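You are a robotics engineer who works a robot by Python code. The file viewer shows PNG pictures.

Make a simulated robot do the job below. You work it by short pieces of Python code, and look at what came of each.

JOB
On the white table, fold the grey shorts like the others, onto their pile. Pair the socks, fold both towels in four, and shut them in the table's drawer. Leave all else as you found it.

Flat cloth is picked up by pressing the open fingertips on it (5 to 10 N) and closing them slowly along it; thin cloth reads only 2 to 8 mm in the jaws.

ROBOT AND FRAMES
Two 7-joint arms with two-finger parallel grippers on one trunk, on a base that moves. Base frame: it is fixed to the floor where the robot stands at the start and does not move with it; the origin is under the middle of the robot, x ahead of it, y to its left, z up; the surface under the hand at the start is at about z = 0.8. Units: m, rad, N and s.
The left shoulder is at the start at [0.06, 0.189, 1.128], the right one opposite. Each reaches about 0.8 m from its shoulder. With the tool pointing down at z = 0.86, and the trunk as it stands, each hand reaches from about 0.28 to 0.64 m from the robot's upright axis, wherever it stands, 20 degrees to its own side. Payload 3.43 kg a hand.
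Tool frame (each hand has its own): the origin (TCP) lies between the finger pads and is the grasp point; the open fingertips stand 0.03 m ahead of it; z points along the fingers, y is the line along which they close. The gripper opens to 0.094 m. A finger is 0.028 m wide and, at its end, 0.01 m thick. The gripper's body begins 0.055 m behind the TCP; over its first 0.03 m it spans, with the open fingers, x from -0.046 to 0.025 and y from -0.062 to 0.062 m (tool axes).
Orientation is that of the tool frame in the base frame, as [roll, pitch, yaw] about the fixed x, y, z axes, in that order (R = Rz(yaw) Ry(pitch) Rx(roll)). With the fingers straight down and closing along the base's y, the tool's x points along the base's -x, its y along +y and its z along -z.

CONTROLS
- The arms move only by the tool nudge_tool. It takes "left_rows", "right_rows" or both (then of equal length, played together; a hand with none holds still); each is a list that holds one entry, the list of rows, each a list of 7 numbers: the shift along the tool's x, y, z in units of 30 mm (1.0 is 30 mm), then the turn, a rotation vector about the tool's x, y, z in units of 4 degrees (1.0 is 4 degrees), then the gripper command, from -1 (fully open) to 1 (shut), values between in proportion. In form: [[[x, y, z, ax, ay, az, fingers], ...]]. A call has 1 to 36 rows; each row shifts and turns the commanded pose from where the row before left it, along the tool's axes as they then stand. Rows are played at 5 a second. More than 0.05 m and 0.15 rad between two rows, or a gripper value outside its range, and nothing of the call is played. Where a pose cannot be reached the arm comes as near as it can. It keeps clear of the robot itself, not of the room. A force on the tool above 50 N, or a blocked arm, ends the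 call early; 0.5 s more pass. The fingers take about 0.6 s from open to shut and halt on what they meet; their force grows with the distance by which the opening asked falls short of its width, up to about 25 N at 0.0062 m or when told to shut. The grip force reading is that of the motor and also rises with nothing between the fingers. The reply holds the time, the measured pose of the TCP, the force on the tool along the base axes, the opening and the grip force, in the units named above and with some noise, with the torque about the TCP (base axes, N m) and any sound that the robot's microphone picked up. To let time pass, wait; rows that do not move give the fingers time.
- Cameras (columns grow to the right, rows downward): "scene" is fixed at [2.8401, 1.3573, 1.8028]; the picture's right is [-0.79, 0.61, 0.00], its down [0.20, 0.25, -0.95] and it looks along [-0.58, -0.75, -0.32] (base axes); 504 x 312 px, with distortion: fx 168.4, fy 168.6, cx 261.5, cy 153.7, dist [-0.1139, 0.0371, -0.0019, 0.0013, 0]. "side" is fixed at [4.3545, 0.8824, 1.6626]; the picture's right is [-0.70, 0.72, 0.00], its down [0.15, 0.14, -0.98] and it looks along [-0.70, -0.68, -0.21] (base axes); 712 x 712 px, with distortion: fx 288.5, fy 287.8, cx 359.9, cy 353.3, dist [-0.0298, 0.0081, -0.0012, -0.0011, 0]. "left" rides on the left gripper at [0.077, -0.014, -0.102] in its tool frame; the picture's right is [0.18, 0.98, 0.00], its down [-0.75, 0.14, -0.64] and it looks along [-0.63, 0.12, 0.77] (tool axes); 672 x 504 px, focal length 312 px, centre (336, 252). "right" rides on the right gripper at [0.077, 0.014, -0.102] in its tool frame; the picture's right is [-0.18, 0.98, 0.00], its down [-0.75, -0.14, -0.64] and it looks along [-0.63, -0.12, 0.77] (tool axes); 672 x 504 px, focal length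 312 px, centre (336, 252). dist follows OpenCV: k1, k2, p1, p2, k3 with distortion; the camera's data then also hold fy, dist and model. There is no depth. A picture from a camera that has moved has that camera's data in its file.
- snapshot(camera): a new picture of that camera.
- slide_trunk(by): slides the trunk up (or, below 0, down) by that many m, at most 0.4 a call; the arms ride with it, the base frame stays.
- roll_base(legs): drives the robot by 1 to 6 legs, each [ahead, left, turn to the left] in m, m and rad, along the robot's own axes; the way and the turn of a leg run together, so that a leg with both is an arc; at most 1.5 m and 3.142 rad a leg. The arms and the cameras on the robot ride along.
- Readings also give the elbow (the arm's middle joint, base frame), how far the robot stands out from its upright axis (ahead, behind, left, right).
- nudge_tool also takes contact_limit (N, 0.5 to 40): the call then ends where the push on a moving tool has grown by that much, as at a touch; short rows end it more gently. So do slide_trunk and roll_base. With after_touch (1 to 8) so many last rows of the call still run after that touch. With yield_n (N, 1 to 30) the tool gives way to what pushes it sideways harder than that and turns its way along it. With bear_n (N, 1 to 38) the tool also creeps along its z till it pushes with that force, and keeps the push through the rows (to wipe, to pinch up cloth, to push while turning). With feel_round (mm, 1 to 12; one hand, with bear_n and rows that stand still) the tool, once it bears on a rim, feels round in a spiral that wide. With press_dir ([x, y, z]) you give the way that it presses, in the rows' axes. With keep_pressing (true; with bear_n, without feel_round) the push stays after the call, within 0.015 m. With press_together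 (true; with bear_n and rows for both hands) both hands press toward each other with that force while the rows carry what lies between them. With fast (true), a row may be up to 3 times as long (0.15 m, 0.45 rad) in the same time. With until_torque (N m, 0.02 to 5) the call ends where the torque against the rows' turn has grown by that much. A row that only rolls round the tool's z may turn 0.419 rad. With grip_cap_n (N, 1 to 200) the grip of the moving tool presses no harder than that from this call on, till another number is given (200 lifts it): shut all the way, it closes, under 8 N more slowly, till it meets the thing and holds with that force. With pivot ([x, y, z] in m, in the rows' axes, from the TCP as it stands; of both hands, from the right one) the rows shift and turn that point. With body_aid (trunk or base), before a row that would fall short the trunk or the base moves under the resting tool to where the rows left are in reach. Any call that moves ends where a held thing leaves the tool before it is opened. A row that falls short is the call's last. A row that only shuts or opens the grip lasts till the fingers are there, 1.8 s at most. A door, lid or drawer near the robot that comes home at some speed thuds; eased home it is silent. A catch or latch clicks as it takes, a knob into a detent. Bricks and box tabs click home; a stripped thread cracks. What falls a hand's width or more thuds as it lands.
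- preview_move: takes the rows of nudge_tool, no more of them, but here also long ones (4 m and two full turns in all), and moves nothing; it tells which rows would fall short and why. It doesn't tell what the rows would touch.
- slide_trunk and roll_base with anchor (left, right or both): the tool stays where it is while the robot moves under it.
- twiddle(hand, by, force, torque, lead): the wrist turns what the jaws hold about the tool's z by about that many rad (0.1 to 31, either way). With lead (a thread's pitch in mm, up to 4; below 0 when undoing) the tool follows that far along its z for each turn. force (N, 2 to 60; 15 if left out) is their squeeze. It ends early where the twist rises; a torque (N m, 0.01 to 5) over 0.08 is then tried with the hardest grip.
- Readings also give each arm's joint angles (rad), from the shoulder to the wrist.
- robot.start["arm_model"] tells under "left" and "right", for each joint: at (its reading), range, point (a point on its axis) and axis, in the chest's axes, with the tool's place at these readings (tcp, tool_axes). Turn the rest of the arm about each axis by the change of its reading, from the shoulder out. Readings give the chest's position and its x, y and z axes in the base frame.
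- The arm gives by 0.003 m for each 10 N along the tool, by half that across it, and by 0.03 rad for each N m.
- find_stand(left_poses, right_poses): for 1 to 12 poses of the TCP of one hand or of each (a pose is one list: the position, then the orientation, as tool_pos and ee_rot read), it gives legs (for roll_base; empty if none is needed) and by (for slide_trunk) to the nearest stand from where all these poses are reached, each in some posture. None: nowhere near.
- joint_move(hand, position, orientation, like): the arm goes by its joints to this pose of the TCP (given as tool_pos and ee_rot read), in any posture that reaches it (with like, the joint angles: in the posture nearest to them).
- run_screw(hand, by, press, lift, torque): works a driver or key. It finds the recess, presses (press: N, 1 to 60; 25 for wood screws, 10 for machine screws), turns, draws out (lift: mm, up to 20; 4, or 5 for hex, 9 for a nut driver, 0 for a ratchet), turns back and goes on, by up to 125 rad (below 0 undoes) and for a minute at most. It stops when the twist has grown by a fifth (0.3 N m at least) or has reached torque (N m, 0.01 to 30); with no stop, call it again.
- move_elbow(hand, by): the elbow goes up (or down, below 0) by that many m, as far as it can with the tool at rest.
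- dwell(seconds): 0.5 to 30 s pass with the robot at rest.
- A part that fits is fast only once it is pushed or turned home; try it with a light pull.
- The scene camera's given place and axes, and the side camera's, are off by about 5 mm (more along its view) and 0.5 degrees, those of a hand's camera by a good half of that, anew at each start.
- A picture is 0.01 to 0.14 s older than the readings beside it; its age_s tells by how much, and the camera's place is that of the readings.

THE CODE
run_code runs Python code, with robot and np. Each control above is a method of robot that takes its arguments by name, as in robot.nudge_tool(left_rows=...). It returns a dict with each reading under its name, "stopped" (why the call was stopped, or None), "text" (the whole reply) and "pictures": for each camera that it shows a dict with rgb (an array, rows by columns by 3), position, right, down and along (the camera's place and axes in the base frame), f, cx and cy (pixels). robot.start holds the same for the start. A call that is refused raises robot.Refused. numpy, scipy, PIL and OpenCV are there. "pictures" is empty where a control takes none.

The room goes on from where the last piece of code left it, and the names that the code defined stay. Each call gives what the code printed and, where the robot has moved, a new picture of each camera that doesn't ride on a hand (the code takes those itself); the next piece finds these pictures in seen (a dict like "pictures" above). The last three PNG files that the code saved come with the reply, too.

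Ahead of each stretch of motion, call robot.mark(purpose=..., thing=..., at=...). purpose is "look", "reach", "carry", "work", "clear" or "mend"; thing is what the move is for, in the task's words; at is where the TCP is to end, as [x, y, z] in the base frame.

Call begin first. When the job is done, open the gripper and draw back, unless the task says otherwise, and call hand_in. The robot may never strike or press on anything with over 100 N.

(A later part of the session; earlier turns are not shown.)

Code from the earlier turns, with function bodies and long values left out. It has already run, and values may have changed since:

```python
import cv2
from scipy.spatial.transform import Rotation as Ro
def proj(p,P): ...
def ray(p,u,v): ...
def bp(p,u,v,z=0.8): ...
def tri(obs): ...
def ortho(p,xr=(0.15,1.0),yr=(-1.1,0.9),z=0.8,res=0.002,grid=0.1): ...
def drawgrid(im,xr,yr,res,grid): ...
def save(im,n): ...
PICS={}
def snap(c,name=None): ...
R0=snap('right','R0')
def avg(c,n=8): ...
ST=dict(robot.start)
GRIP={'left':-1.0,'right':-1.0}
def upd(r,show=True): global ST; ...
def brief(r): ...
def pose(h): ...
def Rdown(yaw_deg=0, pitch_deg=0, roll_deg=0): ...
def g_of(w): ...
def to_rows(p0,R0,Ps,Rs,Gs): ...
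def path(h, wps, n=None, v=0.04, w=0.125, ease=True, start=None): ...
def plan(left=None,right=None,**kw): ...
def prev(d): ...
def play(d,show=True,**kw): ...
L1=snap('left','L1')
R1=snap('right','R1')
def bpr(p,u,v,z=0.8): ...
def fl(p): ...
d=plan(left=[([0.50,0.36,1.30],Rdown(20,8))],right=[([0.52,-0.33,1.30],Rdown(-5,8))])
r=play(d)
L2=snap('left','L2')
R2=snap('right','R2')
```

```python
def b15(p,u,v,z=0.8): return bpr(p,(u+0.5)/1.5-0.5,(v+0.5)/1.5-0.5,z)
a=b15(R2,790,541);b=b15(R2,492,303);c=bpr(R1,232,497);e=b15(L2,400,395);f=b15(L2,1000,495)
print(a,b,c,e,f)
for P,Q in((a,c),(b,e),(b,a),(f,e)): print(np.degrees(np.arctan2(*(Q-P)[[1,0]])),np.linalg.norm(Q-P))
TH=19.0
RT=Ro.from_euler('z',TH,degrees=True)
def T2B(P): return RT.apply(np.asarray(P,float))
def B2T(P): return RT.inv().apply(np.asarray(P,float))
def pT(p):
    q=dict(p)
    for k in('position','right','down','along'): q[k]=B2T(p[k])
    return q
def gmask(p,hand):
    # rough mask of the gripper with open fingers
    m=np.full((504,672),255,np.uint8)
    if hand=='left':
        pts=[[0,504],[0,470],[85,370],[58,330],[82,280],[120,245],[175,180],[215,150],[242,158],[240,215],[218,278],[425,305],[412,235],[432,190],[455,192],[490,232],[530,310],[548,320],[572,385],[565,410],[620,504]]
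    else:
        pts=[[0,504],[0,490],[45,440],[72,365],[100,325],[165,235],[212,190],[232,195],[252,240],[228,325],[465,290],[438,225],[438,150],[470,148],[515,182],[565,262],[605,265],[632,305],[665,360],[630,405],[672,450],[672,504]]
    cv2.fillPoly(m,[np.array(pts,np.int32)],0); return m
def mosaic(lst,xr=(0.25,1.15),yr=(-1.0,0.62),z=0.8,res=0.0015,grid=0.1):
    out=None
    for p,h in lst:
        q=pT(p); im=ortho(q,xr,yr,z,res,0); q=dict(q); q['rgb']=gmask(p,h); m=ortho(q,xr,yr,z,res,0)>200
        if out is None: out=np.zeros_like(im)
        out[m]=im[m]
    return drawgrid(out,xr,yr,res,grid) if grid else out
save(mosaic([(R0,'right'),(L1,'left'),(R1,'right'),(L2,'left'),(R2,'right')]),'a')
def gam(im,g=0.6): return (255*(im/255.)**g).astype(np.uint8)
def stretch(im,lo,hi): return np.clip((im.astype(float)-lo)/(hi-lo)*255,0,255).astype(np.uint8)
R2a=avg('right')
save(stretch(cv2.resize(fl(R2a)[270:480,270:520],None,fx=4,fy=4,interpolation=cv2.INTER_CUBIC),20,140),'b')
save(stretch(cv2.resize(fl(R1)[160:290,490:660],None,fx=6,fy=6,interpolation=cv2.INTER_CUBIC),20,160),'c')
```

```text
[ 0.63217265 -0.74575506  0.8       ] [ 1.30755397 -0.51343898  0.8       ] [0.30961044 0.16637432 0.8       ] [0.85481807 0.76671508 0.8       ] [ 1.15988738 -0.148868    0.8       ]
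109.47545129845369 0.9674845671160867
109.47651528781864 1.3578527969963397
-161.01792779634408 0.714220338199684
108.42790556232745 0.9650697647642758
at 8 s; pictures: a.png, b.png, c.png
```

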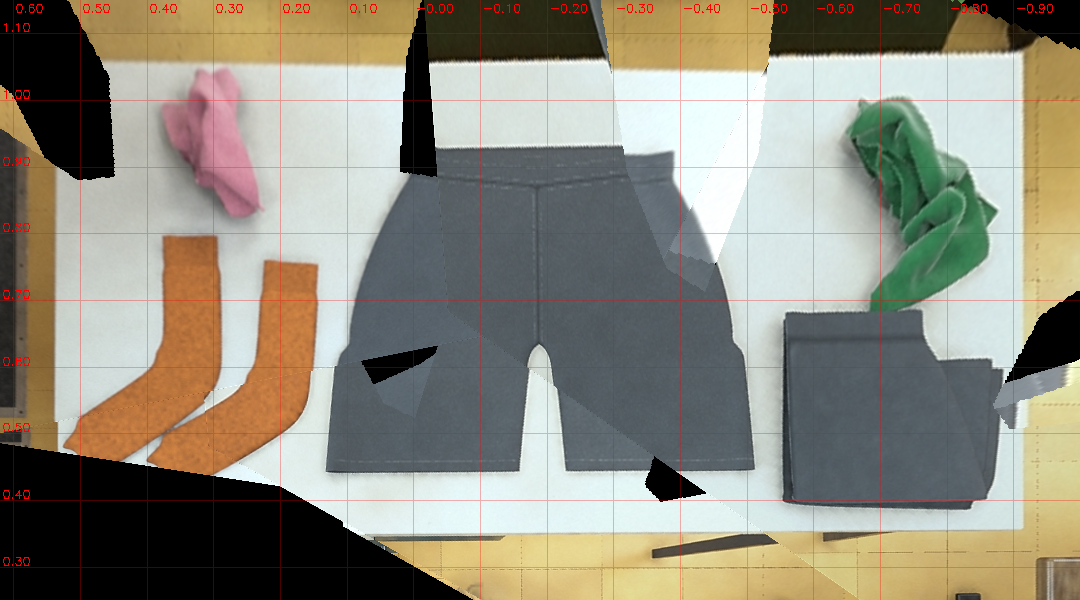

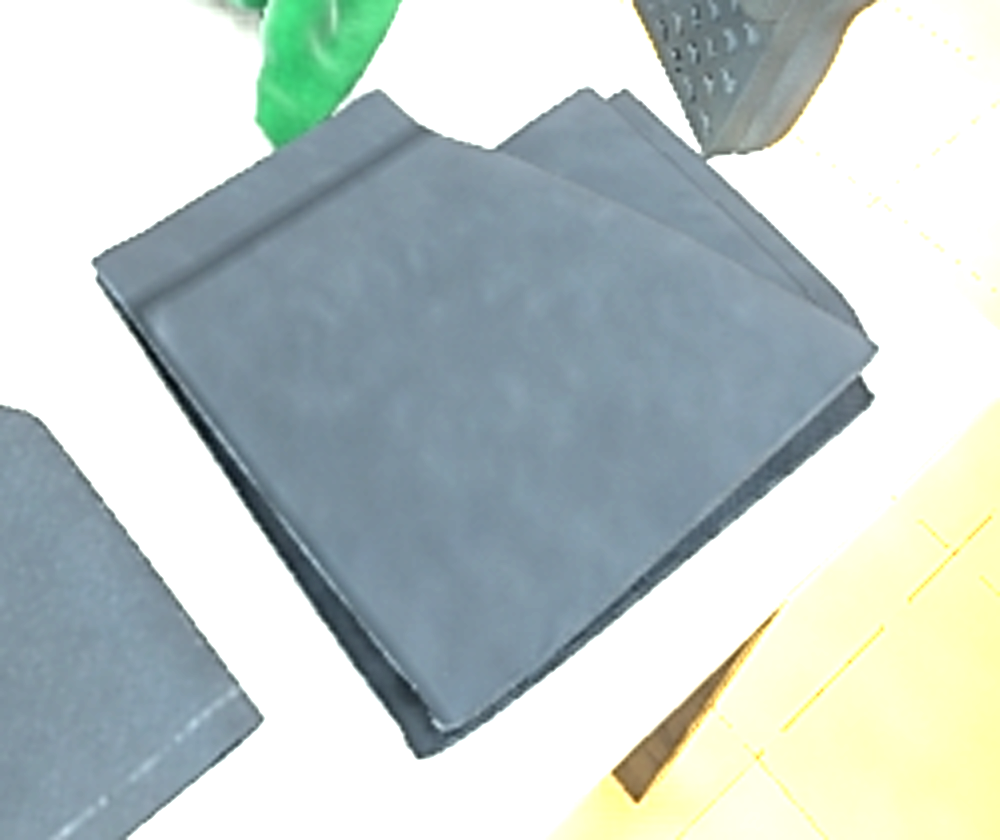

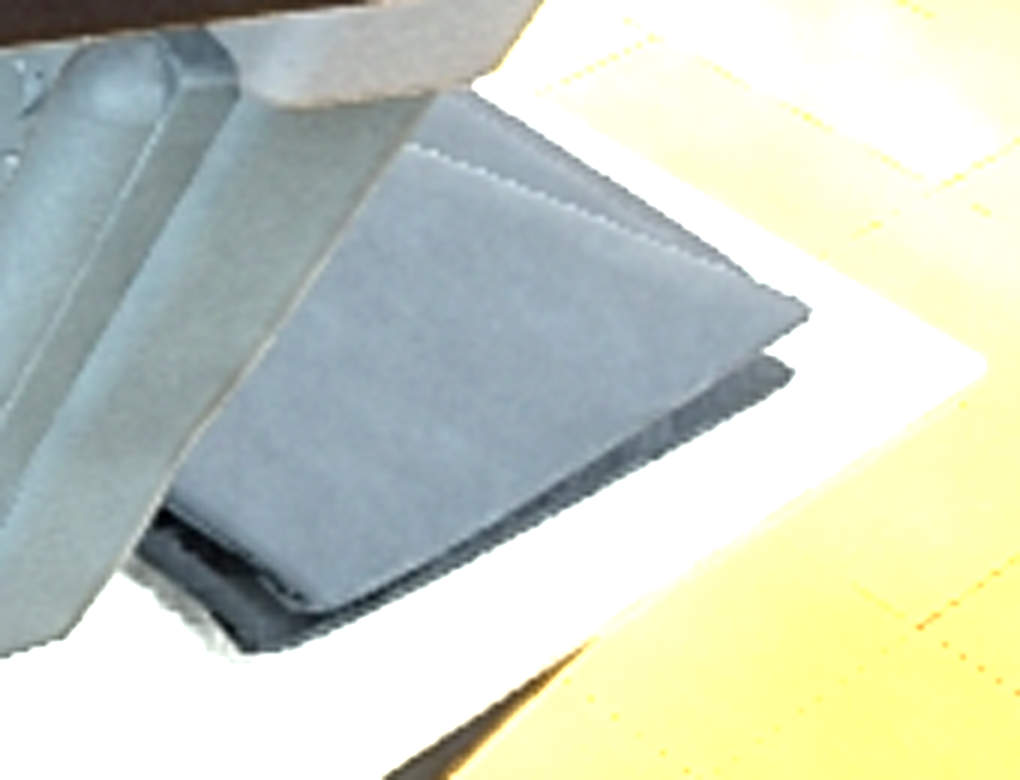

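```python
def zc(u,v,x0,y0,s): return (671-((u+0.5)/s-0.5+x0),503-((v+0.5)/s-0.5+y0))
for n,a,b in [('top near right',(876,349),(810,313)),('low near right',(872,398),(793,372)),('top near left',(447,728),(315,610)),('low near left',(422,756),(248,652))]:
    X,e=tri([(R2a,*zc(*a,270,270,4)),(R1,*zc(*b,490,160,6))]); print(n,B2T(X).round(3),e)
for n,a,z in [('wb left',(95,263),0.845),('wb right',(378,91),0.845),('hem right',(587,89),0.835),('hem right low',(625,91),0.812),('notch',(495,150),0.84)]:
    print(n,B2T(bp(R2a,*zc(*a,270,270,4),z)).round(3))
S1=avg('side',12);C1=avg('scene',12)
a=cv2.resize(S1['rgb'][260:420,480:600],None,fx=6,fy=6,interpolation=cv2.INTER_LANCZOS4)
b=cv2.resize(C1['rgb'][80:176,295:385],None,fx=10,fy=10,interpolation=cv2.INTER_LANCZOS4)
def mk(im,p,P,x0,y0,s,col=(255,255,0)):
    u,v=proj(p,P); cv2.circle(im,(int((u-x0+.5)*s),int((v-y0+.5)*s)),3,col,-1)
a=gam(a,0.7);b=gam(b,0.7)
for P in [[0,0,0],[0,0,0.4],[0,0,0.8],[0,0,1.0],[0,0,1.2],[0,0,1.407],[0.06,0.189,1.308],[0.06,-0.189,1.308]]:
    mk(a,S1,P,480,260,6);mk(b,C1,P,295,80,10)
save(np.hstack([a,b]),'a')
save(gam(cv2.resize(R0['rgb'][::-1,::-1][30:200,520:672],None,fx=5,fy=5,interpolation=cv2.INTER_CUBIC)),'b')
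```

```text
top near right [ 0.397 -0.833  0.833] [array([-0.1, -0.1]), array([0.1, 0.1])]
low near right [ 0.386 -0.82   0.819] [array([0.1, 0.1]), array([-0.1, -0. ])]
top near left [ 0.395 -0.563  0.833] [array([-0.2, -0.2]), array([0.2, 0.1])]
low near left [ 0.399 -0.553  0.811] [array([0.6, 0.7]), array([-0.5, -0.4])]
wb left [ 0.65  -0.55   0.845]
wb right [ 0.654 -0.735  0.845]
hem right [ 0.591 -0.838  0.835]
hem right low [ 0.589 -0.872  0.812]
notch [ 0.587 -0.763  0.84 ]
at 8 s; pictures: a.png, b.png
```

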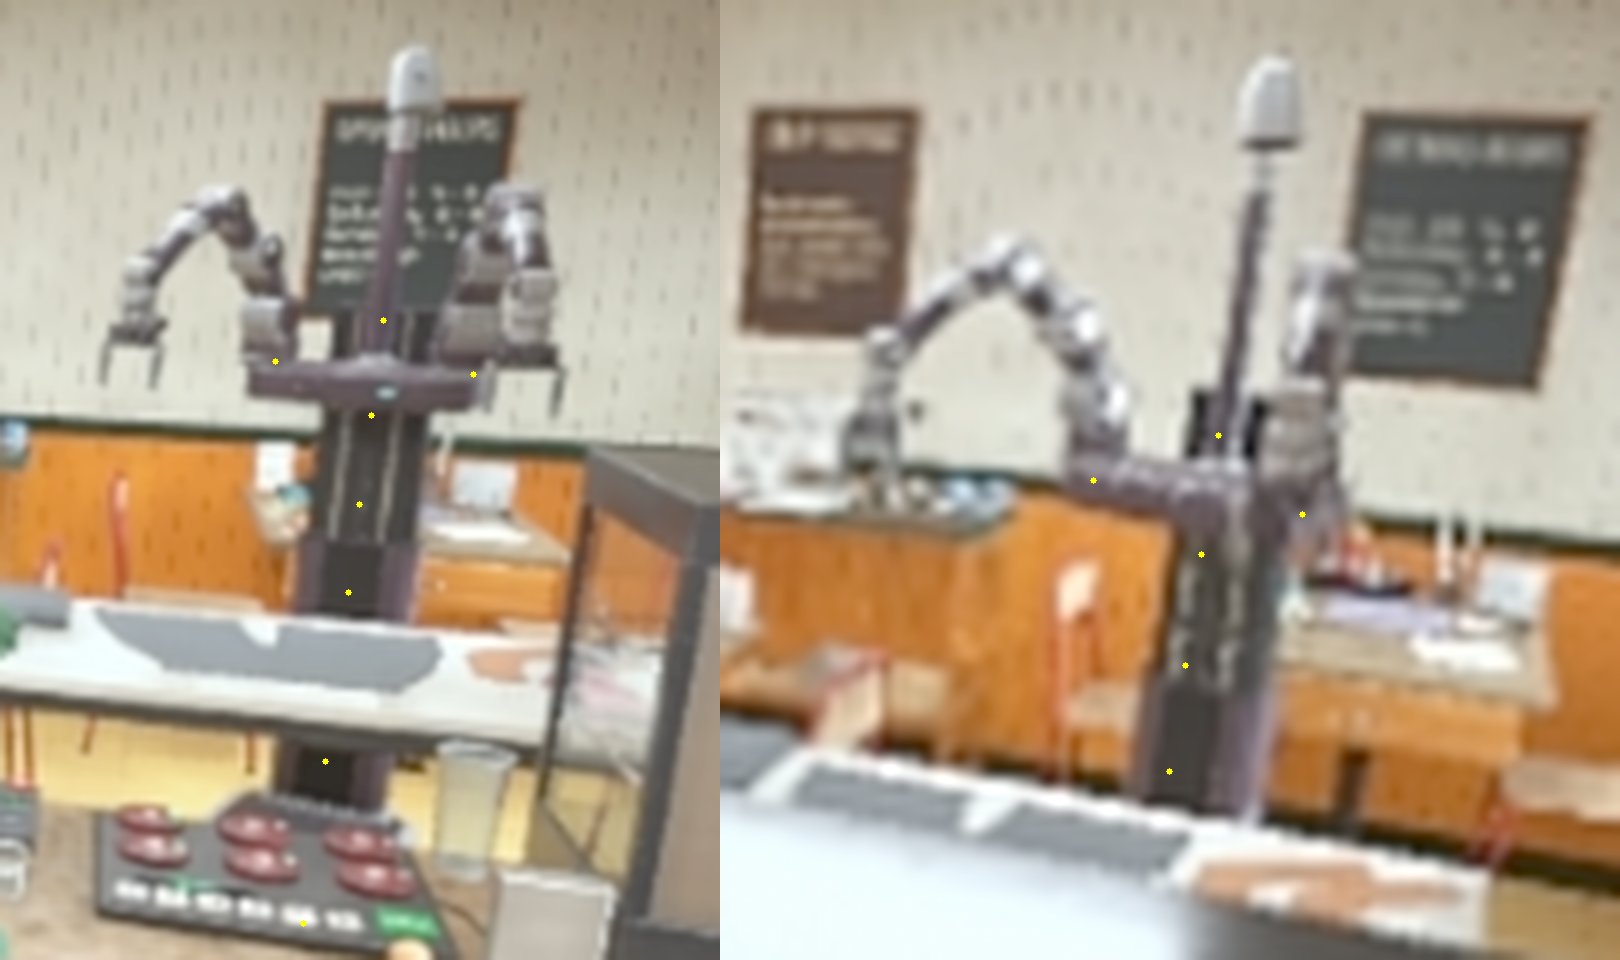

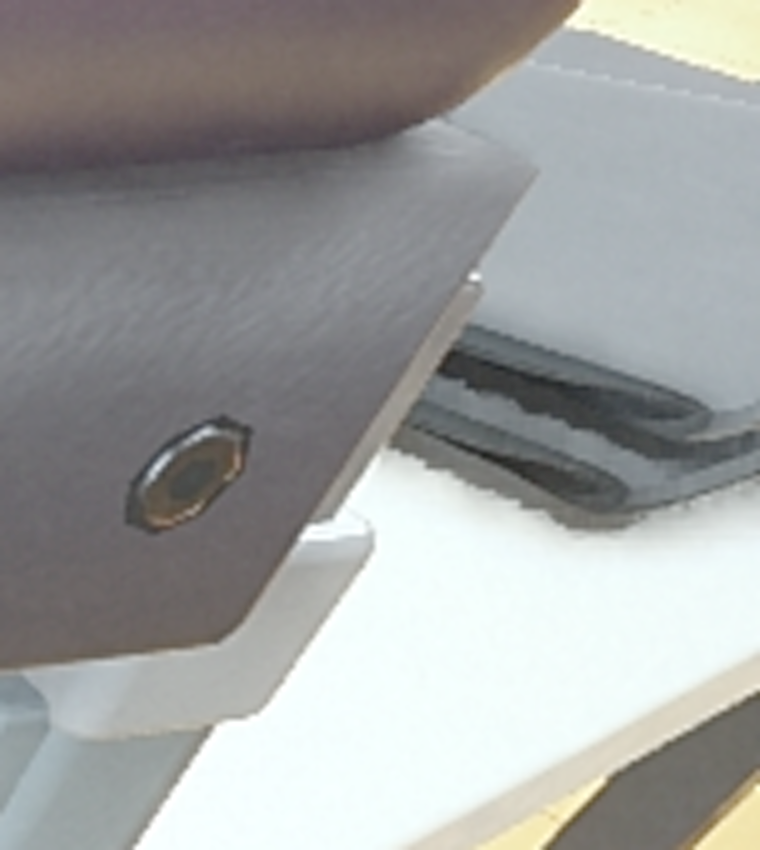

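```python
from scipy.optimize import least_squares
AM=robot.start['arm_model']
def rodr(a,t):
    a=a/np.linalg.norm(a);K=np.array([[0,-a[2],a[1]],[a[2],0,-a[0]],[-a[1],a[0],0]]);return np.eye(3)+np.sin(t)*K+(1-np.cos(t))*K@K
def fk(h,q,pts=False):
    m=AM[h];R=np.eye(3);t=np.zeros(3);J=[];Ax=[]
    for i in range(7):
        a=np.array(m['axis'][i]);p=np.array(m['point'][i]);J.append(R@p+t);Ax.append(R@a)
        Ri=rodr(a,q[i]-m['at'][i]); t=t+R@(p-Ri@p); R=R@Ri
    P=R@np.array(m['tcp'])+t; Q=R@np.array(m['tool_axes']).T
    return (P,Q,np.array(J),np.array(Ax)) if pts else (P,Q)
def ik(h,P,R,q0=None,it=80):
    m=AM[h];lo,hi=np.array(m['range']).T;q=np.array(m['at'] if q0 is None else q0,float);Rm=R.as_matrix()
    for k in range(it):
        p,Q,J,Ax=fk(h,q,True)
        e=np.concatenate([P-p,0.3*Ro.from_matrix(Rm@Q.T).as_rotvec()])
        if np.linalg.norm(e)<2e-4:break
        Jm=np.vstack([np.cross(Ax,p-J).T,0.3*Ax.T]); free=np.ones(7,bool)
        for _ in range(3):
            Jf=Jm*free; dq=Jf.T@np.linalg.solve(Jf@Jf.T+1e-4*np.eye(6),e)
            bad=((q<=lo+0.021)&(dq<0))|((q>=hi-0.021)&(dq>0))
            if not bad.any():break
            free&=~bad
        dq*=min(1,0.25/max(1e-9,np.abs(dq).max())); q=np.clip(q+dq,lo+0.02,hi-0.02)
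    return q,np.linalg.norm(e)
def RD(yaw=0,pitch=0,roll=0): return Rdown(yaw,pitch,roll)   # in table frame
def ikT(h,stand,P,R,q0=None):
    u,v,hd,zc_=stand; Rb=Ro.from_euler('z',hd,degrees=True)
    return ik(h,Rb.inv().apply(np.array(P)-[u,v,zc_]),Rb.inv()*R,q0)
P,Q=fk('left',ST['left_joint angles']);print(P+ST['chest position'],ST['left_tool_pos'])
for zc_ in (1.0,1.05,1.128,1.2,1.3):
    for pit in (0,15,30):
        ok=[r for r in np.arange(0.05,0.85,0.01) if ikT('left',(0,0,0,zc_),[0.06+r,0.189,0.83],RD(0,pit))[1]<1e-3]
        print(zc_,pit,round(min(ok),2),round(max(ok),2))
```

```text
[0.49615788 0.35686743 1.30501814] [0.4976, 0.3583, 1.3026]
1.0 0 0.14 0.51
1.0 15 0.19 0.62
1.0 30 0.34 0.69
1.05 0 0.1 0.53
1.05 15 0.14 0.63
1.05 30 0.36 0.69
1.128 0 0.05 0.55
1.128 15 0.06 0.63
1.128 30 0.37 0.68
1.2 0 0.05 0.55
1.2 15 0.06 0.62
1.2 30 0.4 0.66
1.3 0 0.05 0.53
1.3 15 0.06 0.58
1.3 30 0.43 0.61
at 8 s; pictures: none, as the robot has not moved
```

```python
def tipP(tip,R): return np.array(tip,float)-R.apply([0,0,0.03])   # TCP for a given fingertip centre
def armpts(h,stand,q):
    P,Q,J,Ax=fk(h,q,True); pts=list(J)+[P-0.055*Q[:,2],P]
    out=[a+(b-a)*t for a,b in zip(pts[:-1],pts[1:]) for t in np.linspace(0,1,6)]
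    out.append(P+Q@np.array([0.077,0,-0.102]))
    return Ro.from_euler('z',stand[2],degrees=True).apply(np.array(out))+[stand[0],stand[1],stand[3]]
def chk(stand,L=None,R=None,name=''):
    res={};s=name+' '
    for h,x in(('left',L),('right',R)):
        if x is None: continue
        best=None
        for q7 in(0,-1.5,1.5):
            q0=np.array(AM[h]['at']);q0[0]=0;q0[6]=q7
            q,e=ikT(h,stand,x[0],x[1],q0)
            if best is None or e<best[1]-1e-4: best=(q,e)
            if e<1e-3:break
        q,e=best;res[h]=armpts(h,stand,q); s+=f'{h[0]} err {e:.3f} q {np.round(q,1)} '
    if len(res)==2: s+='gap %.3f'%np.linalg.norm(res['left'][:,None]-res['right'][None],axis=2).min()
    print(s)
def tp(tip,*a): R=RD(*a); return (tipP(tip,R),R)
def chairgap(st):
    d=Ro.from_euler('z',st[2],degrees=True).inv().apply([0.116-st[0],-0.615-st[1],0]); return d[:2].round(3)
for st in [(0.23,0.17,-30,1.15),(0.24,0.15,-35,1.15),(0.24,0.12,-35,1.15),(0.24,0.10,-40,1.15)]:
    print(st); chk(st,tp([0.885,-0.012,0.8],-90,30),tp([0.485,0.10,0.8],-90,10),'start')
for st in [(0.24,-0.27,-30,1.15),(0.25,-0.27,-35,1.15),(0.25,-0.25,-40,1.15)]:
    print(st,chairgap(st)); 
    chk(st,tp([0.885,-0.36,0.825],-90,-30,15),tp([0.485,-0.47,0.83],-90,-45),'end')
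    chk(st,tp([0.655,-0.22,0.8],-90,0),tp([0.655,-0.44,0.8],-90,0),'cross')
    chk(st,tp([0.655,-0.22,0.8],90,0),tp([0.655,-0.44,0.8],90,0),'cross')
    s2=st[:3]+(1.3,)
    chk(s2,tp([0.64,-0.58,1.1],-90,0),tp([0.64,-0.80,1.1],-90,0),'over pile')
    chk(s2,tp([0.42,-0.58,0.86],-90,0,40),tp([0.42,-0.80,0.86],-90,0,40),'laid')
```

```text
(0.23, 0.17, -30, 1.15)
start l err 0.000 q [ 0.2  1.4  0.2  0.7  0.7  0.8 -1.7] r err 0.000 q [-1.   0.4  1.1  1.4 -0.4  0.4  2.4] gap 0.144
(0.24, 0.15, -35, 1.15)
start l err 0.000 q [ 0.3  1.2  0.4  0.8  0.8  0.7 -1.8] r err 0.000 q [-1.1  0.4  1.   1.3 -0.3  0.5  2.4] gap 0.134
(0.24, 0.12, -35, 1.15)
start l err 0.000 q [ 0.3  1.1  0.5  0.8  0.8  0.7 -1.9] r err 0.000 q [-1.2  0.5  1.   1.3 -0.3  0.5  2.4] gap 0.116
(0.24, 0.1, -40, 1.15)
start l err 0.000 q [ 0.5  1.   0.6  0.9  0.8  0.7 -2. ] r err 0.000 q [-1.3  0.6  0.9  1.2 -0.3  0.6  2.4] gap 0.095
(0.24, -0.27, -30, 1.15) [ 0.065 -0.361]
end l err 0.031 q [-0.1  1.4 -0.1  1.1 -0.7  0.9 -0.4] r err 0.000 q [0.  0.8 0.5 1.7 1.  0.8 0.1] gap 0.308
cross l err 0.000 q [ 0.2  0.6  0.6  1.9 -0.1 -0.  -1.2] r err 0.000 q [-0.6  1.   0.3  1.3 -0.   0.5  1.6] gap 0.143
cross l err 0.000 q [0.2 0.6 0.6 1.9 0.1 0.  1.8] r err 0.000 q [-0.6  1.   0.3  1.3 -0.   0.5 -1.5] gap 0.143
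over pile l err 0.000 q [-0.5  0.9  0.   1.3  0.   0.9 -0.5] r err 0.023 q [ 0.1  1.2 -0.4  1.4 -0.   0.9  0.9] gap 0.132
laid l err 0.000 q [-1.3  1.3  0.6  0.8 -0.9  0.9  0.9] r err 0.000 q [ 0.8  0.9  1.2  0.8  1.5  0.7 -1.2] gap 0.100
(0.25, -0.27, -35, 1.15) [ 0.088 -0.359]
end l err 0.017 q [-0.   1.3 -0.   1.2 -0.7  0.9 -0.4] r err 0.000 q [-0.1  0.8  0.5  1.7  0.9  0.8  0.1] gap 0.317
cross l err 0.000 q [ 0.3  0.5  0.7  2.  -0.  -0.1 -1.3] r err 0.000 q [-0.7  1.   0.3  1.3 -0.   0.6  1.6] gap 0.143
cross l err 0.000 q [ 0.3  0.4  0.8  1.9 -0.  -0.   1.9] r err 0.000 q [-0.7  1.   0.3  1.3 -0.   0.6 -1.5] gap 0.143
over pile l err 0.000 q [-0.5  0.8  0.1  1.3  0.   0.9 -0.5] r err 0.028 q [ 0.   1.2 -0.4  1.3 -0.   0.9  0.9] gap 0.130
laid l err 0.000 q [-1.3  1.3  0.6  0.8 -0.9  0.9  1. ] r err 0.000 q [ 0.7  0.9  1.2  0.8  1.5  0.7 -1.2] gap 0.113
(0.25, -0.25, -40, 1.15) [ 0.132 -0.366]
end l err 0.016 q [ 0.   1.3 -0.   1.2 -0.7  0.9 -0.4] r err 0.000 q [-0.1  0.9  0.4  1.6  0.9  0.9  0.2] gap 0.320
cross l err 0.000 q [ 0.4  0.5  0.7  2.  -0.  -0.1 -1.3] r err 0.000 q [-0.7  1.1  0.3  1.2 -0.   0.6  1.6] gap 0.143
cross l err 0.000 q [ 0.4  0.5  0.8  1.9 -0.  -0.1  1.9] r err 0.000 q [-0.7  1.1  0.3  1.2 -0.   0.6 -1.6] gap 0.143
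over pile l err 0.000 q [-0.4  0.8  0.1  1.3  0.   0.9 -0.5] r err 0.044 q [-0.   1.1 -0.2  1.1 -0.   0.9  0.9] gap 0.123
laid l err 0.000 q [-1.2  1.4  0.4  0.9 -0.9  0.9  1. ] r err 0.000 q [ 0.6  1.   1.   0.9  1.5  0.7 -1.1] gap 0.138
at 8 s; pictures: none, as the robot has not moved
```

```python
a=cv2.resize(fl(R1)[400:504,200:400],None,fx=5,fy=5,interpolation=cv2.INTER_CUBIC)
b=cv2.resize(fl(R0)[304:504,60:400],None,fx=1000/340,fy=1000/340,interpolation=cv2.INTER_CUBIC)
save(gam(np.vstack([a,b]),0.8),'a')
X,e=tri([(R0,296,135),(R1,671-361,503-422)]);print(B2T(X),e)
for q in [(545,8),(535,12),(550,0),(286,172)]:
    for z in (0.76,0.72,0.68,0.64): print(q,z,B2T(bp(R0,*q,z)).round(3))
```

```text
[ 0.36033084 -0.15263115  0.64524609] [array([-0.3, -0.1]), array([0.2, 0.1])]
(545, 8) 0.76 [0.343 0.065 0.76 ]
(545, 8) 0.72 [0.355 0.083 0.72 ]
(545, 8) 0.68 [0.367 0.101 0.68 ]
(545, 8) 0.64 [0.379 0.118 0.64 ]
(535, 12) 0.76 [0.343 0.059 0.76 ]
(535, 12) 0.72 [0.354 0.076 0.72 ]
(535, 12) 0.68 [0.366 0.093 0.68 ]
(535, 12) 0.64 [0.377 0.11  0.64 ]
(550, 0) 0.76 [0.341 0.068 0.76 ]
(550, 0) 0.72 [0.352 0.086 0.72 ]
(550, 0) 0.68 [0.363 0.105 0.68 ]
(550, 0) 0.64 [0.374 0.123 0.64 ]
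(286, 172) 0.76 [ 0.355 -0.146  0.76 ]
(286, 172) 0.72 [ 0.368 -0.161  0.72 ]
(286, 172) 0.68 [ 0.381 -0.176  0.68 ]
(286, 172) 0.64 [ 0.395 -0.192  0.64 ]
at 8 s; pictures: a.png
```

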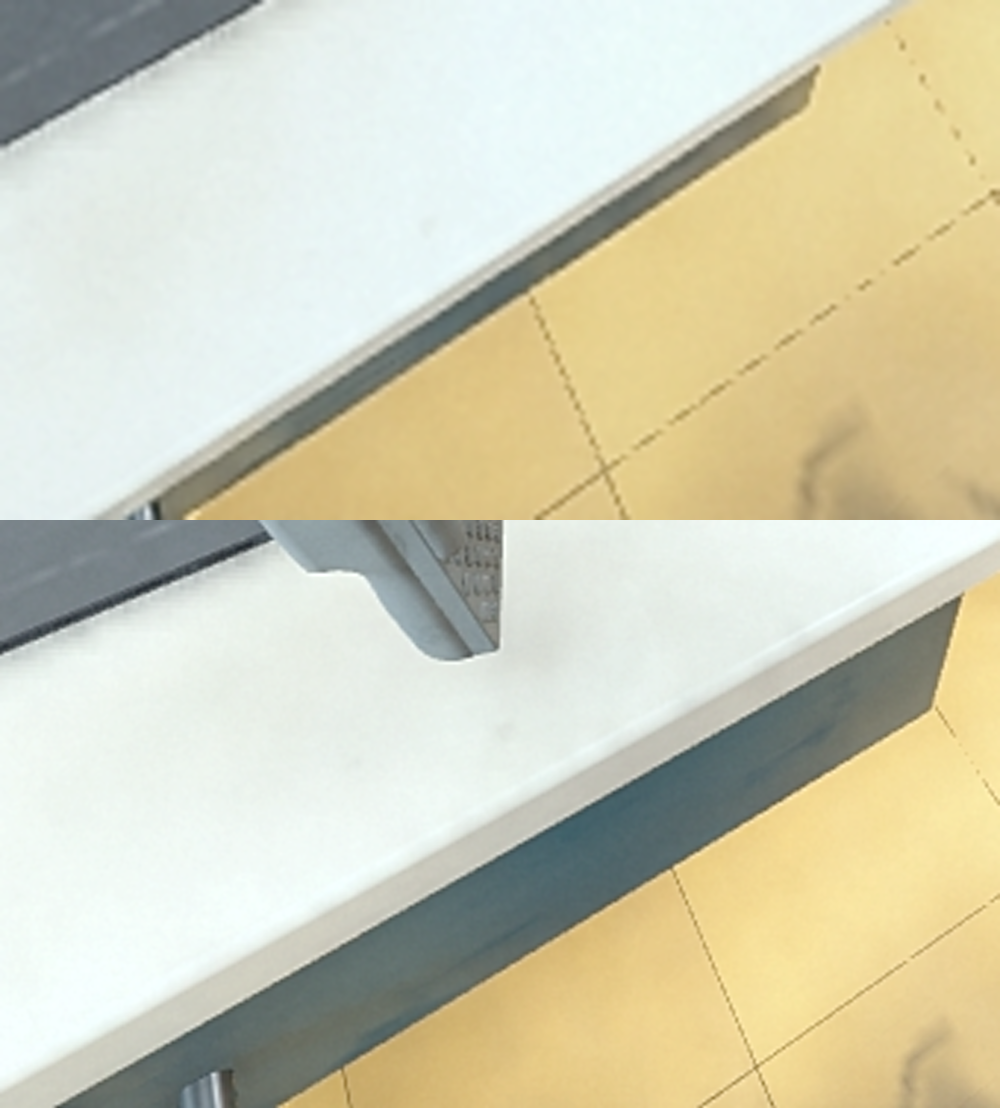

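```python
def stand():
    c=B2T(ST['chest position']); ax=np.array(ST['chest axes'][0]); return (c[0],c[1],np.degrees(np.arctan2(ax[1],ax[0]))-TH,c[2])
def leg(a,b):
    d=Ro.from_euler('z',a[2],degrees=True).inv().apply([b[0]-a[0],b[1]-a[1],0])[:2]; th=np.radians(b[2]-a[2])
    if abs(th)>1e-4:
        V=np.array([[np.sin(th),-(1-np.cos(th))],[1-np.cos(th),np.sin(th)]])/th; d=np.linalg.solve(V,d)
    return [float(d[0]),float(d[1]),float(th)]
def poseT(h):
    p,R=pose(h); return B2T(p),RT.inv()*R
def tipT(h):
    p,R=poseT(h); return p+R.apply([0,0,0.03])
def W(tip,R,w=None):  # waypoint from fingertip centre and orientation in the table frame
    return (T2B(tipP(tip,R)),RT*R,None if w is None else g_of(w))
def mark(purpose,thing,tipT_): robot.mark(purpose=purpose,thing=thing,at=[round(float(x),3) for x in T2B(np.array(tipT_)+[0,0,0.03])])
def brief(r):
    print('t',r.get('t'),'stopped:',r.get('stopped'),'stand',np.round(stand(),3))
    for h in('left','right'):
        p,R=poseT(h)
        print(' ',h,'tipT',tipT(h).round(4),'z',R.apply([0,0,1]).round(2),'y',R.apply([0,1,0]).round(2),'F',B2T(ST[h+'_ft_force']).round(1),'open',ST[h+'_opening'],'gf',ST[h+'_gripper_force'])
print(stand())
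mark('reach','grey shorts',[0.885,-0.012,0.9])
lg=leg(stand(),(0.225,0.16,-33));print(lg)
r=upd(robot.roll_base(legs=[lg]));print(r['text'])
L3=snap('left','L3');R3=snap('right','R3')
save(np.hstack([fl(L3),fl(R3)]),'a')
```

```text
(np.float64(0.002618013785009587), np.float64(-0.0006899303019144597), np.float64(-19.0), np.float64(1.4071))
[0.1297563313531769, 0.24251585774537202, -0.24434609527920614]
t 10.1 stopped: None stand [  0.225   0.156 -32.91    1.407]
  left tipT [0.8395 0.187  1.2723] z [ 0.14 -0.03 -0.99] y [0.23 0.97 0.  ] F [-0.3 -0.1  0.2] open 0.094 gf 0.0
  right tipT [ 0.4809 -0.405   1.2707] z [ 0.11 -0.08 -0.99] y [0.62 0.79 0.  ] F [ 0.1 -0.  -0.1] open 0.094 gf 0.0
t: 10.1
left_tool_pos: [0.7286, 0.4496, 1.302]
left_ee_rot: [3.14, 0.143, -3.042]
left_ft_force: [-0.3, -0.2, 0.2]
left_ft_torque: [0.03, -0.03, 0.01]
left_opening: 0.094
left_gripper_force: 0.0
left_joint angles: [0.372, 0.503, 0.18, 1.56, 0.003, 0.752, -0.031]
left_elbow: [0.4639, 0.4159, 1.648]
right_tool_pos: [0.5826, -0.2251, 1.3004]
right_ee_rot: [3.14, 0.139, 2.808]
right_ft_force: [0.1, 0.0, -0.1]
right_ft_torque: [0.0, 0.0, 0.01]
right_opening: 0.094
right_gripper_force: 0.0
right_joint angles: [0.318, 0.538, 0.185, 1.494, 0.049, 0.787, -0.26]
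right_elbow: [0.351, -0.0901, 1.6402]
trunk travel left (down, up): [-0.979, 0.011]
robot x, y, heading: [0.1593, 0.2221, -0.244]
stands out: [0.56, 0.25, 0.42, 0.4]
chest position: [0.1624, 0.2204, 1.4072]
chest axes: [[0.9707, -0.2404, -0.0026], [0.2404, 0.9707, -0.0006], [0.0026, -0.0001, 1.0]]
at 10 s; pictures: scene, side, a.png
```

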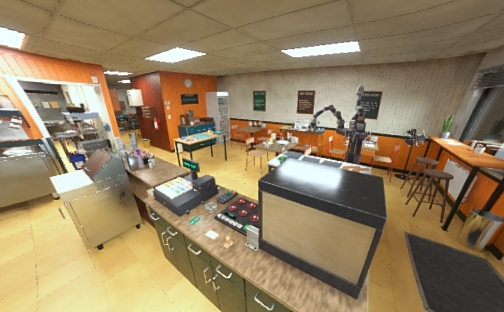

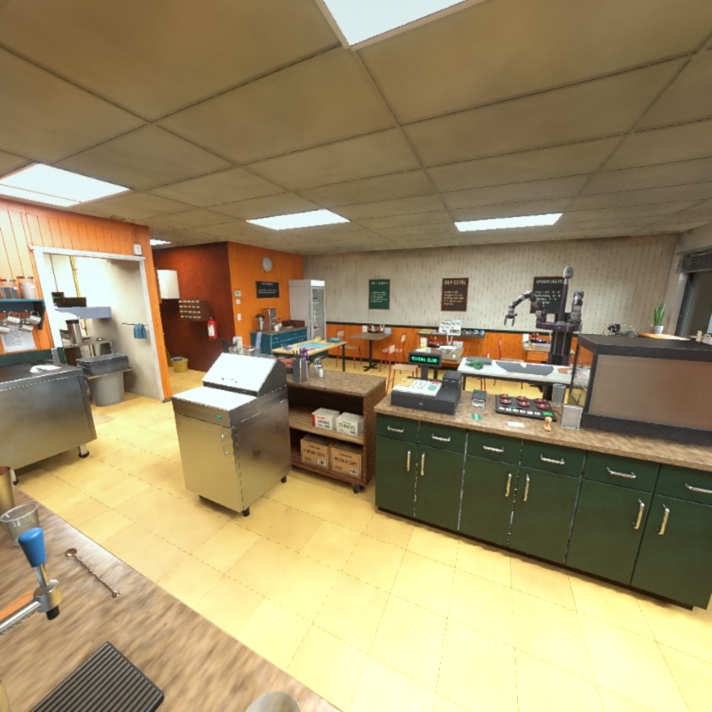

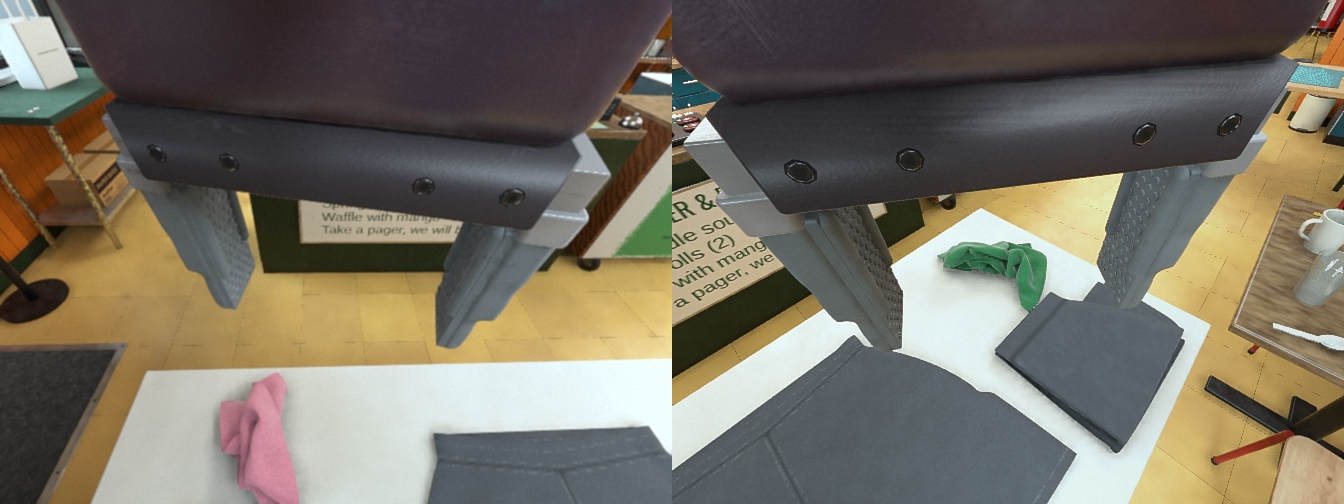

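```python
print(B2T(bpr(L3,434,433,0.803)),B2T(bpr(R3,853-672,335,0.803)),B2T(bpr(R3,1076-672,454,0.803)), B2T(bpr(R3,1213-672,461,0)))
r=upd(robot.slide_trunk(by=-0.25))
RL=RD(-90,30);RR=RD(-90,10)
d=plan(left=[W([0.875,0.03,0.875],RL,0.06)],right=[W([0.49,-0.1,0.96],RD(-70,10),0.07),W([0.49,0.105,0.875],RR,0.06)])
r=prev(d)
if 'every row' in r['text']:
    play(d)
    L4=snap('left','L4');R4=snap('right','R4')
    save(np.hstack([fl(L4),fl(R4)]),'a')
    save(np.hstack([ortho(pT(L4),(0.75,1.0),(-0.15,0.12),0.803,0.0005,0.05),ortho(pT(R4),(0.37,0.62),(-0.05,0.22),0.803,0.0005,0.05)]),'b')
```

```text
[9.24018152e-01 2.22479055e-04 8.03000000e-01] [ 0.93371833 -0.38796215  0.803     ] [ 0.44434715 -0.51346066  0.803     ] [ 0.08605025 -1.07399134  0.        ]
t 13.7 stopped: None stand [  0.223   0.156 -32.915   1.158]
  left tipT [0.839  0.1862 1.0232] z [ 0.14 -0.03 -0.99] y [0.23 0.97 0.  ] F [ 0.1 -0.3  0.3] open 0.094 gf 0.0
  right tipT [ 0.4806 -0.405   1.021 ] z [ 0.11 -0.08 -0.99] y [0.62 0.79 0.  ] F [-0.3 -0.1  0. ] open 0.094 gf 0.0
15 rows; every row is in reach
t 17.4 stopped: None stand [  0.224   0.157 -32.915   1.158]
  left tipT [0.8746 0.0302 0.8744] z [-0.   -0.5  -0.87] y [ 1.  0. -0.] F [-0.4  0.3  0.5] open 0.0607 gf 0.1
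  right tipT [0.4894 0.1052 0.8743] z [ 0.   -0.18 -0.98] y [ 1. -0.  0.] F [ 0.  -0.2  0.1] open 0.0607 gf 0.0
at 17 s; pictures: scene, side, a.png, b.png
```

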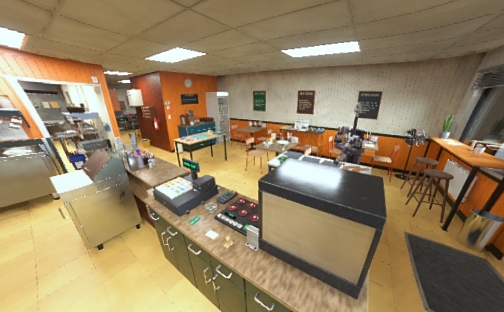

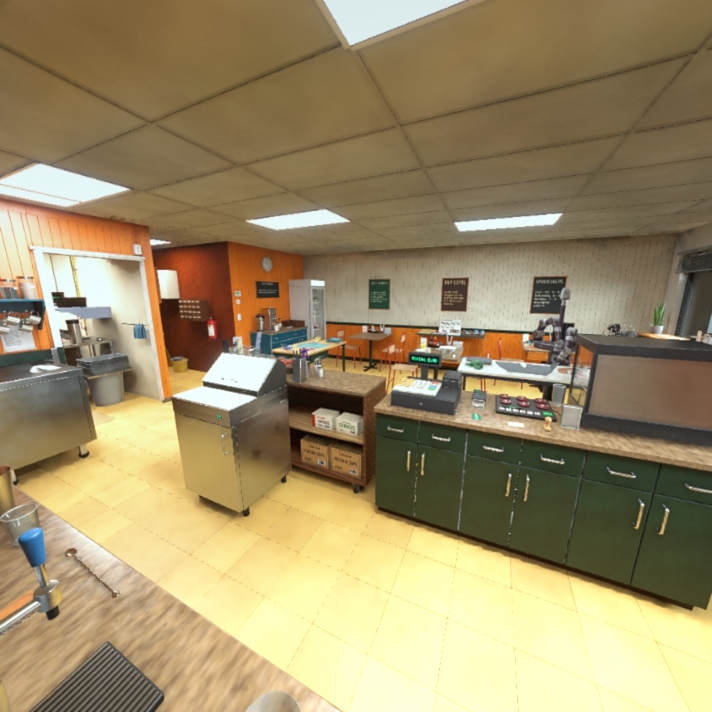

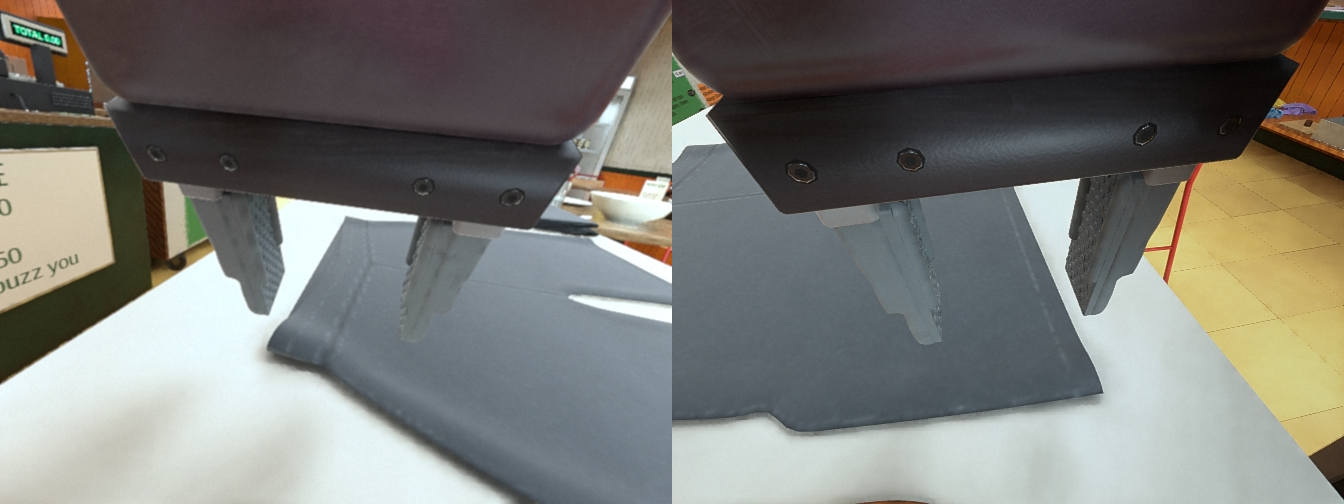

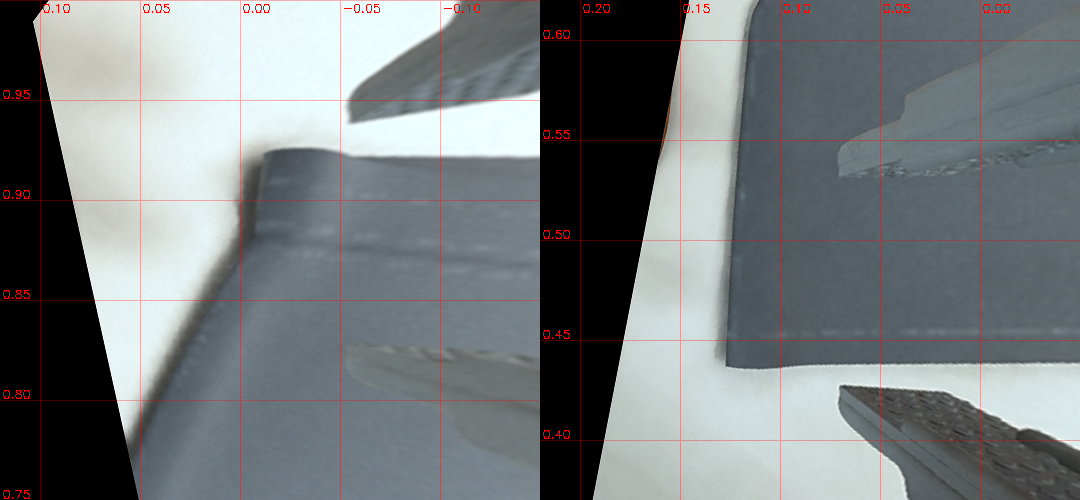

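```python
def still(h,n,g=None): return [[0,0,0,0,0,0,GRIP[h] if g is None else g] for i in range(n)]
def look(name=None,extra=None):
    global LL,RR_
    LL=snap('left');RR_=snap('right')
    if name: PICS['L'+name]=LL;PICS['R'+name]=RR_
    save(np.hstack([fl(LL),fl(RR_)]),'a'); return LL,RR_
mark('reach','grey shorts',[0.878,-0.03,0.8])
d=plan(left=[W([0.878,-0.025,0.825],RL)],right=[W([0.484,0.106,0.815],RR)],v=0.025)
play(d)
r=play({'left':still('left',6),'right':still('right',6)},bear_n=7); print(r['text'][:600])
look('5')
```

```text
t 19.1 stopped: None stand [  0.224   0.157 -32.917   1.158]
  left tipT [ 0.8778 -0.0249  0.8251] z [ 0.   -0.5  -0.87] y [1. 0. 0.] F [-0.4  0.6  0.3] open 0.0607 gf 0.1
  right tipT [0.4844 0.1059 0.8146] z [-0.01 -0.17 -0.99] y [ 1.   -0.   -0.01] F [ 0.3 -0.1  0.1] open 0.0607 gf 0.1
t 21.0 stopped: None stand [  0.224   0.157 -32.915   1.158]
  left tipT [ 0.8783 -0.0304  0.8154] z [ 0.   -0.5  -0.87] y [1. 0. 0.] F [-0.1 -0.2  1.6] open 0.0578 gf 0.2
  right tipT [0.4842 0.1037 0.8051] z [-0.   -0.17 -0.99] y [ 1. -0. -0.] F [0.1 0.5 8.1] open 0.0595 gf 0.1
t: 21.0
left_tool_pos: [0.8353, 0.2714, 0.8414]
left_ee_rot: [3.136, 0.525, 1.9]
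left_ft_force: [0.0, -0.2, 1.6]
left_mean force: [-0.19, 0.24, 0.82]
left_ft_torque: [0.04, -0.04, 0.01]
left_opening: 0.0578
left_gripper_force: 0.2
left_joint angles: [0.202, 1.295, 0.222, 0.784, 0.73, 0.77, -1.716]
left_elbow: [0.5751, 0.3771, 1.1748]
right_tool_pos: [0.4225, 0.2605, 0.8347]
right_ee_rot: [-3.138, 0.169, 1.902]
right_ft_force: [-0.1, 0.5, 8.1]
right_mean force: [0.0, 0.09, 3.13]
right_ft_torque: [0.11, 0.02, 0.0]
right_opening: 0.0595
right_gripper_force: 0.1
right_joint angles: [-1.089, 0.62,
at 21 s; pictures: scene, side, a.png
```

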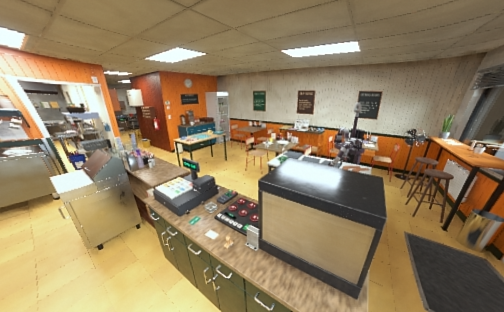

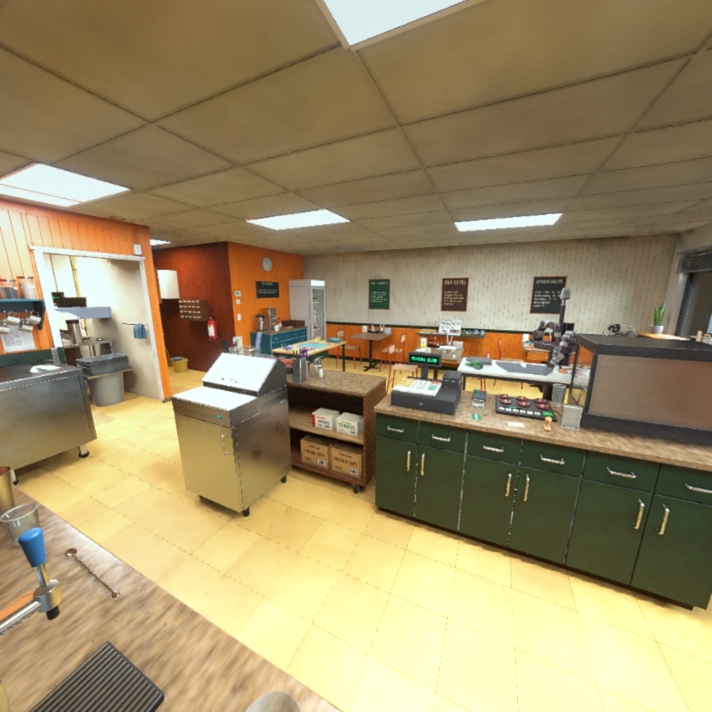

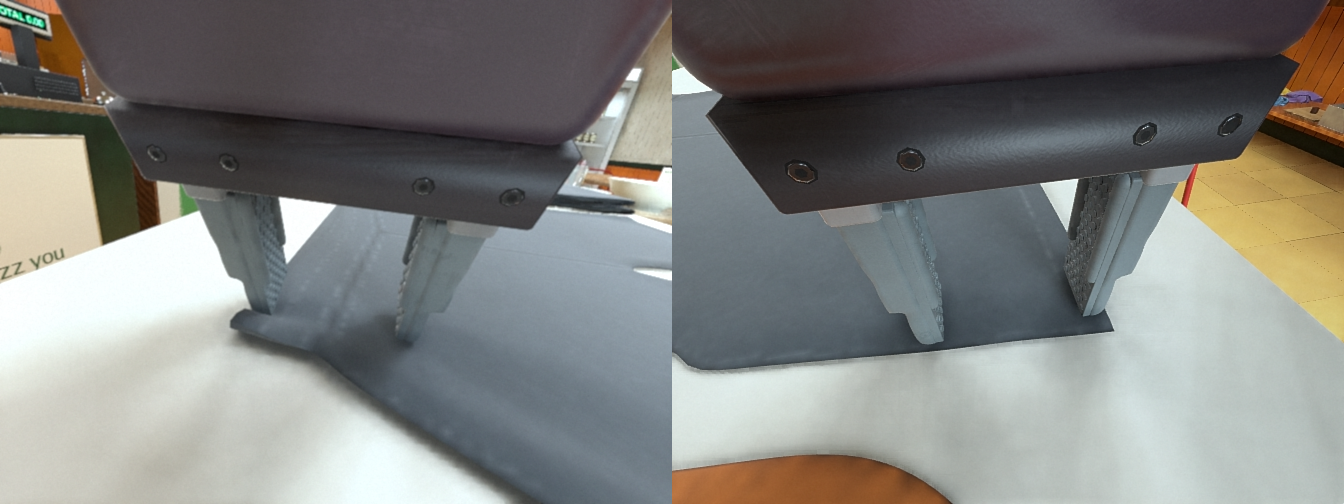

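```python
def pinchrows(h,n0=4,n=10,shift=0.0):
    g0=GRIP[h]
    return still(h,n0)+[[0,shift/n/0.03,0,0,0,0,float(g)] for g in np.linspace(g0,1,n+1)[1:]]+still(h,2,1.0)
r=play({'left':pinchrows('left',5),'right':pinchrows('right',5)},bear_n=7)
look('6')
```

```text
t 27.0 stopped: None stand [  0.223   0.157 -32.915   1.158]
  left tipT [ 0.8777 -0.0325  0.8147] z [ 0.   -0.51 -0.86] y [ 1. -0.  0.] F [-2.2  1.1  7.7] open 0.0113 gf 17.7
  right tipT [0.4852 0.1033 0.805 ] z [ 0.01 -0.17 -0.99] y [1.   0.   0.01] F [ 2.7 -2.8  7.5] open 0.0046 gf 25.0
at 27 s; pictures: scene, side, a.png
```

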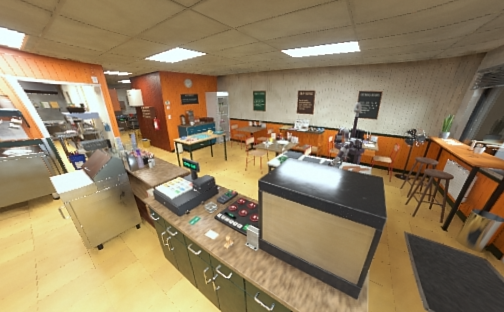

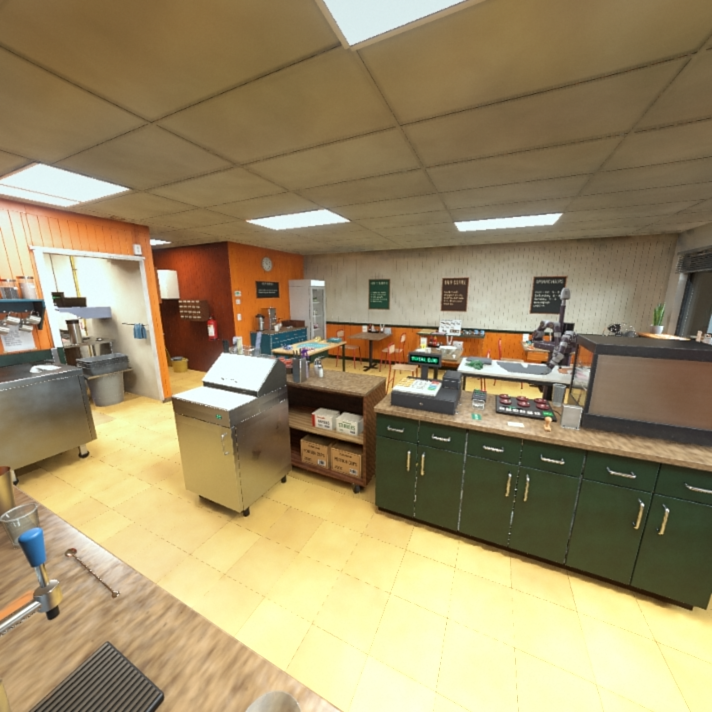

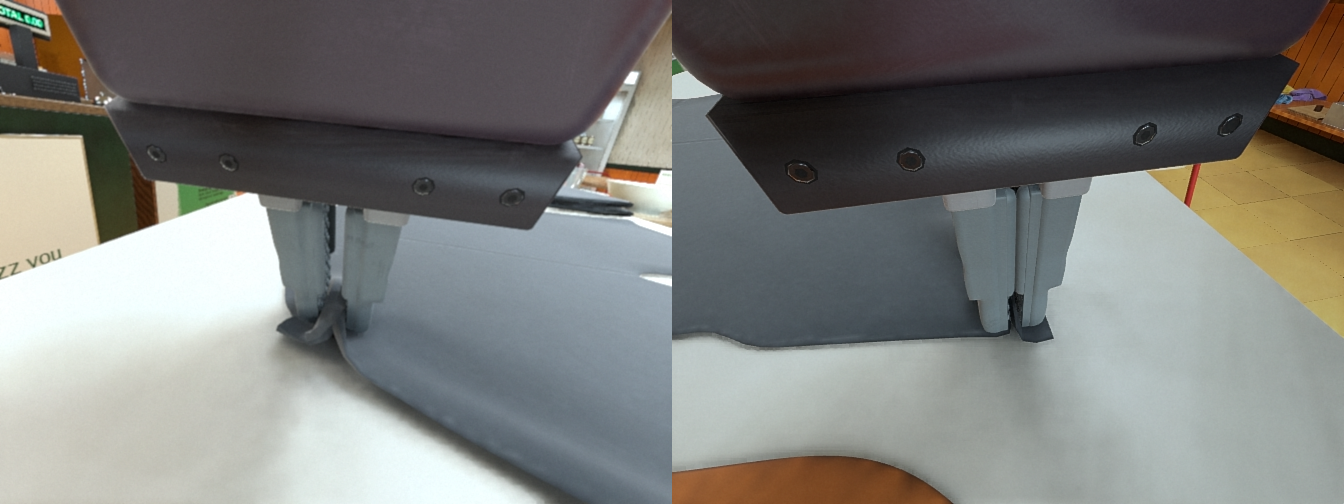

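```python
mark('work','grey shorts',[0.878,-0.355,0.83])
d=plan(left=[W([0.878,-0.042,0.86],RD(-90,32)),W([0.875,-0.088,0.905],RD(-90,35))],right=[W([0.485,0.075,0.88],RD(-90,5)),W([0.485,-0.03,0.96],RD(-90,-10))],v=0.025)
r=prev(d)
if 'every row' in r['text']:
    play(d); look('7')
```

```text
10 rows; every row is in reach
t 30.1 stopped: None stand [  0.224   0.156 -32.917   1.158]
  left tipT [ 0.8748 -0.0892  0.902 ] z [ 0.   -0.57 -0.82] y [1. 0. 0.] F [-0.9  0.3  0.1] open 0.011 gf 16.9
  right tipT [ 0.4849 -0.0301  0.9566] z [-0.01  0.17 -0.98] y [ 1.   -0.   -0.01] F [ 0.7 -0.1 -0.6] open 0.0045 gf 25.2
at 30 s; pictures: scene, side, a.png
```

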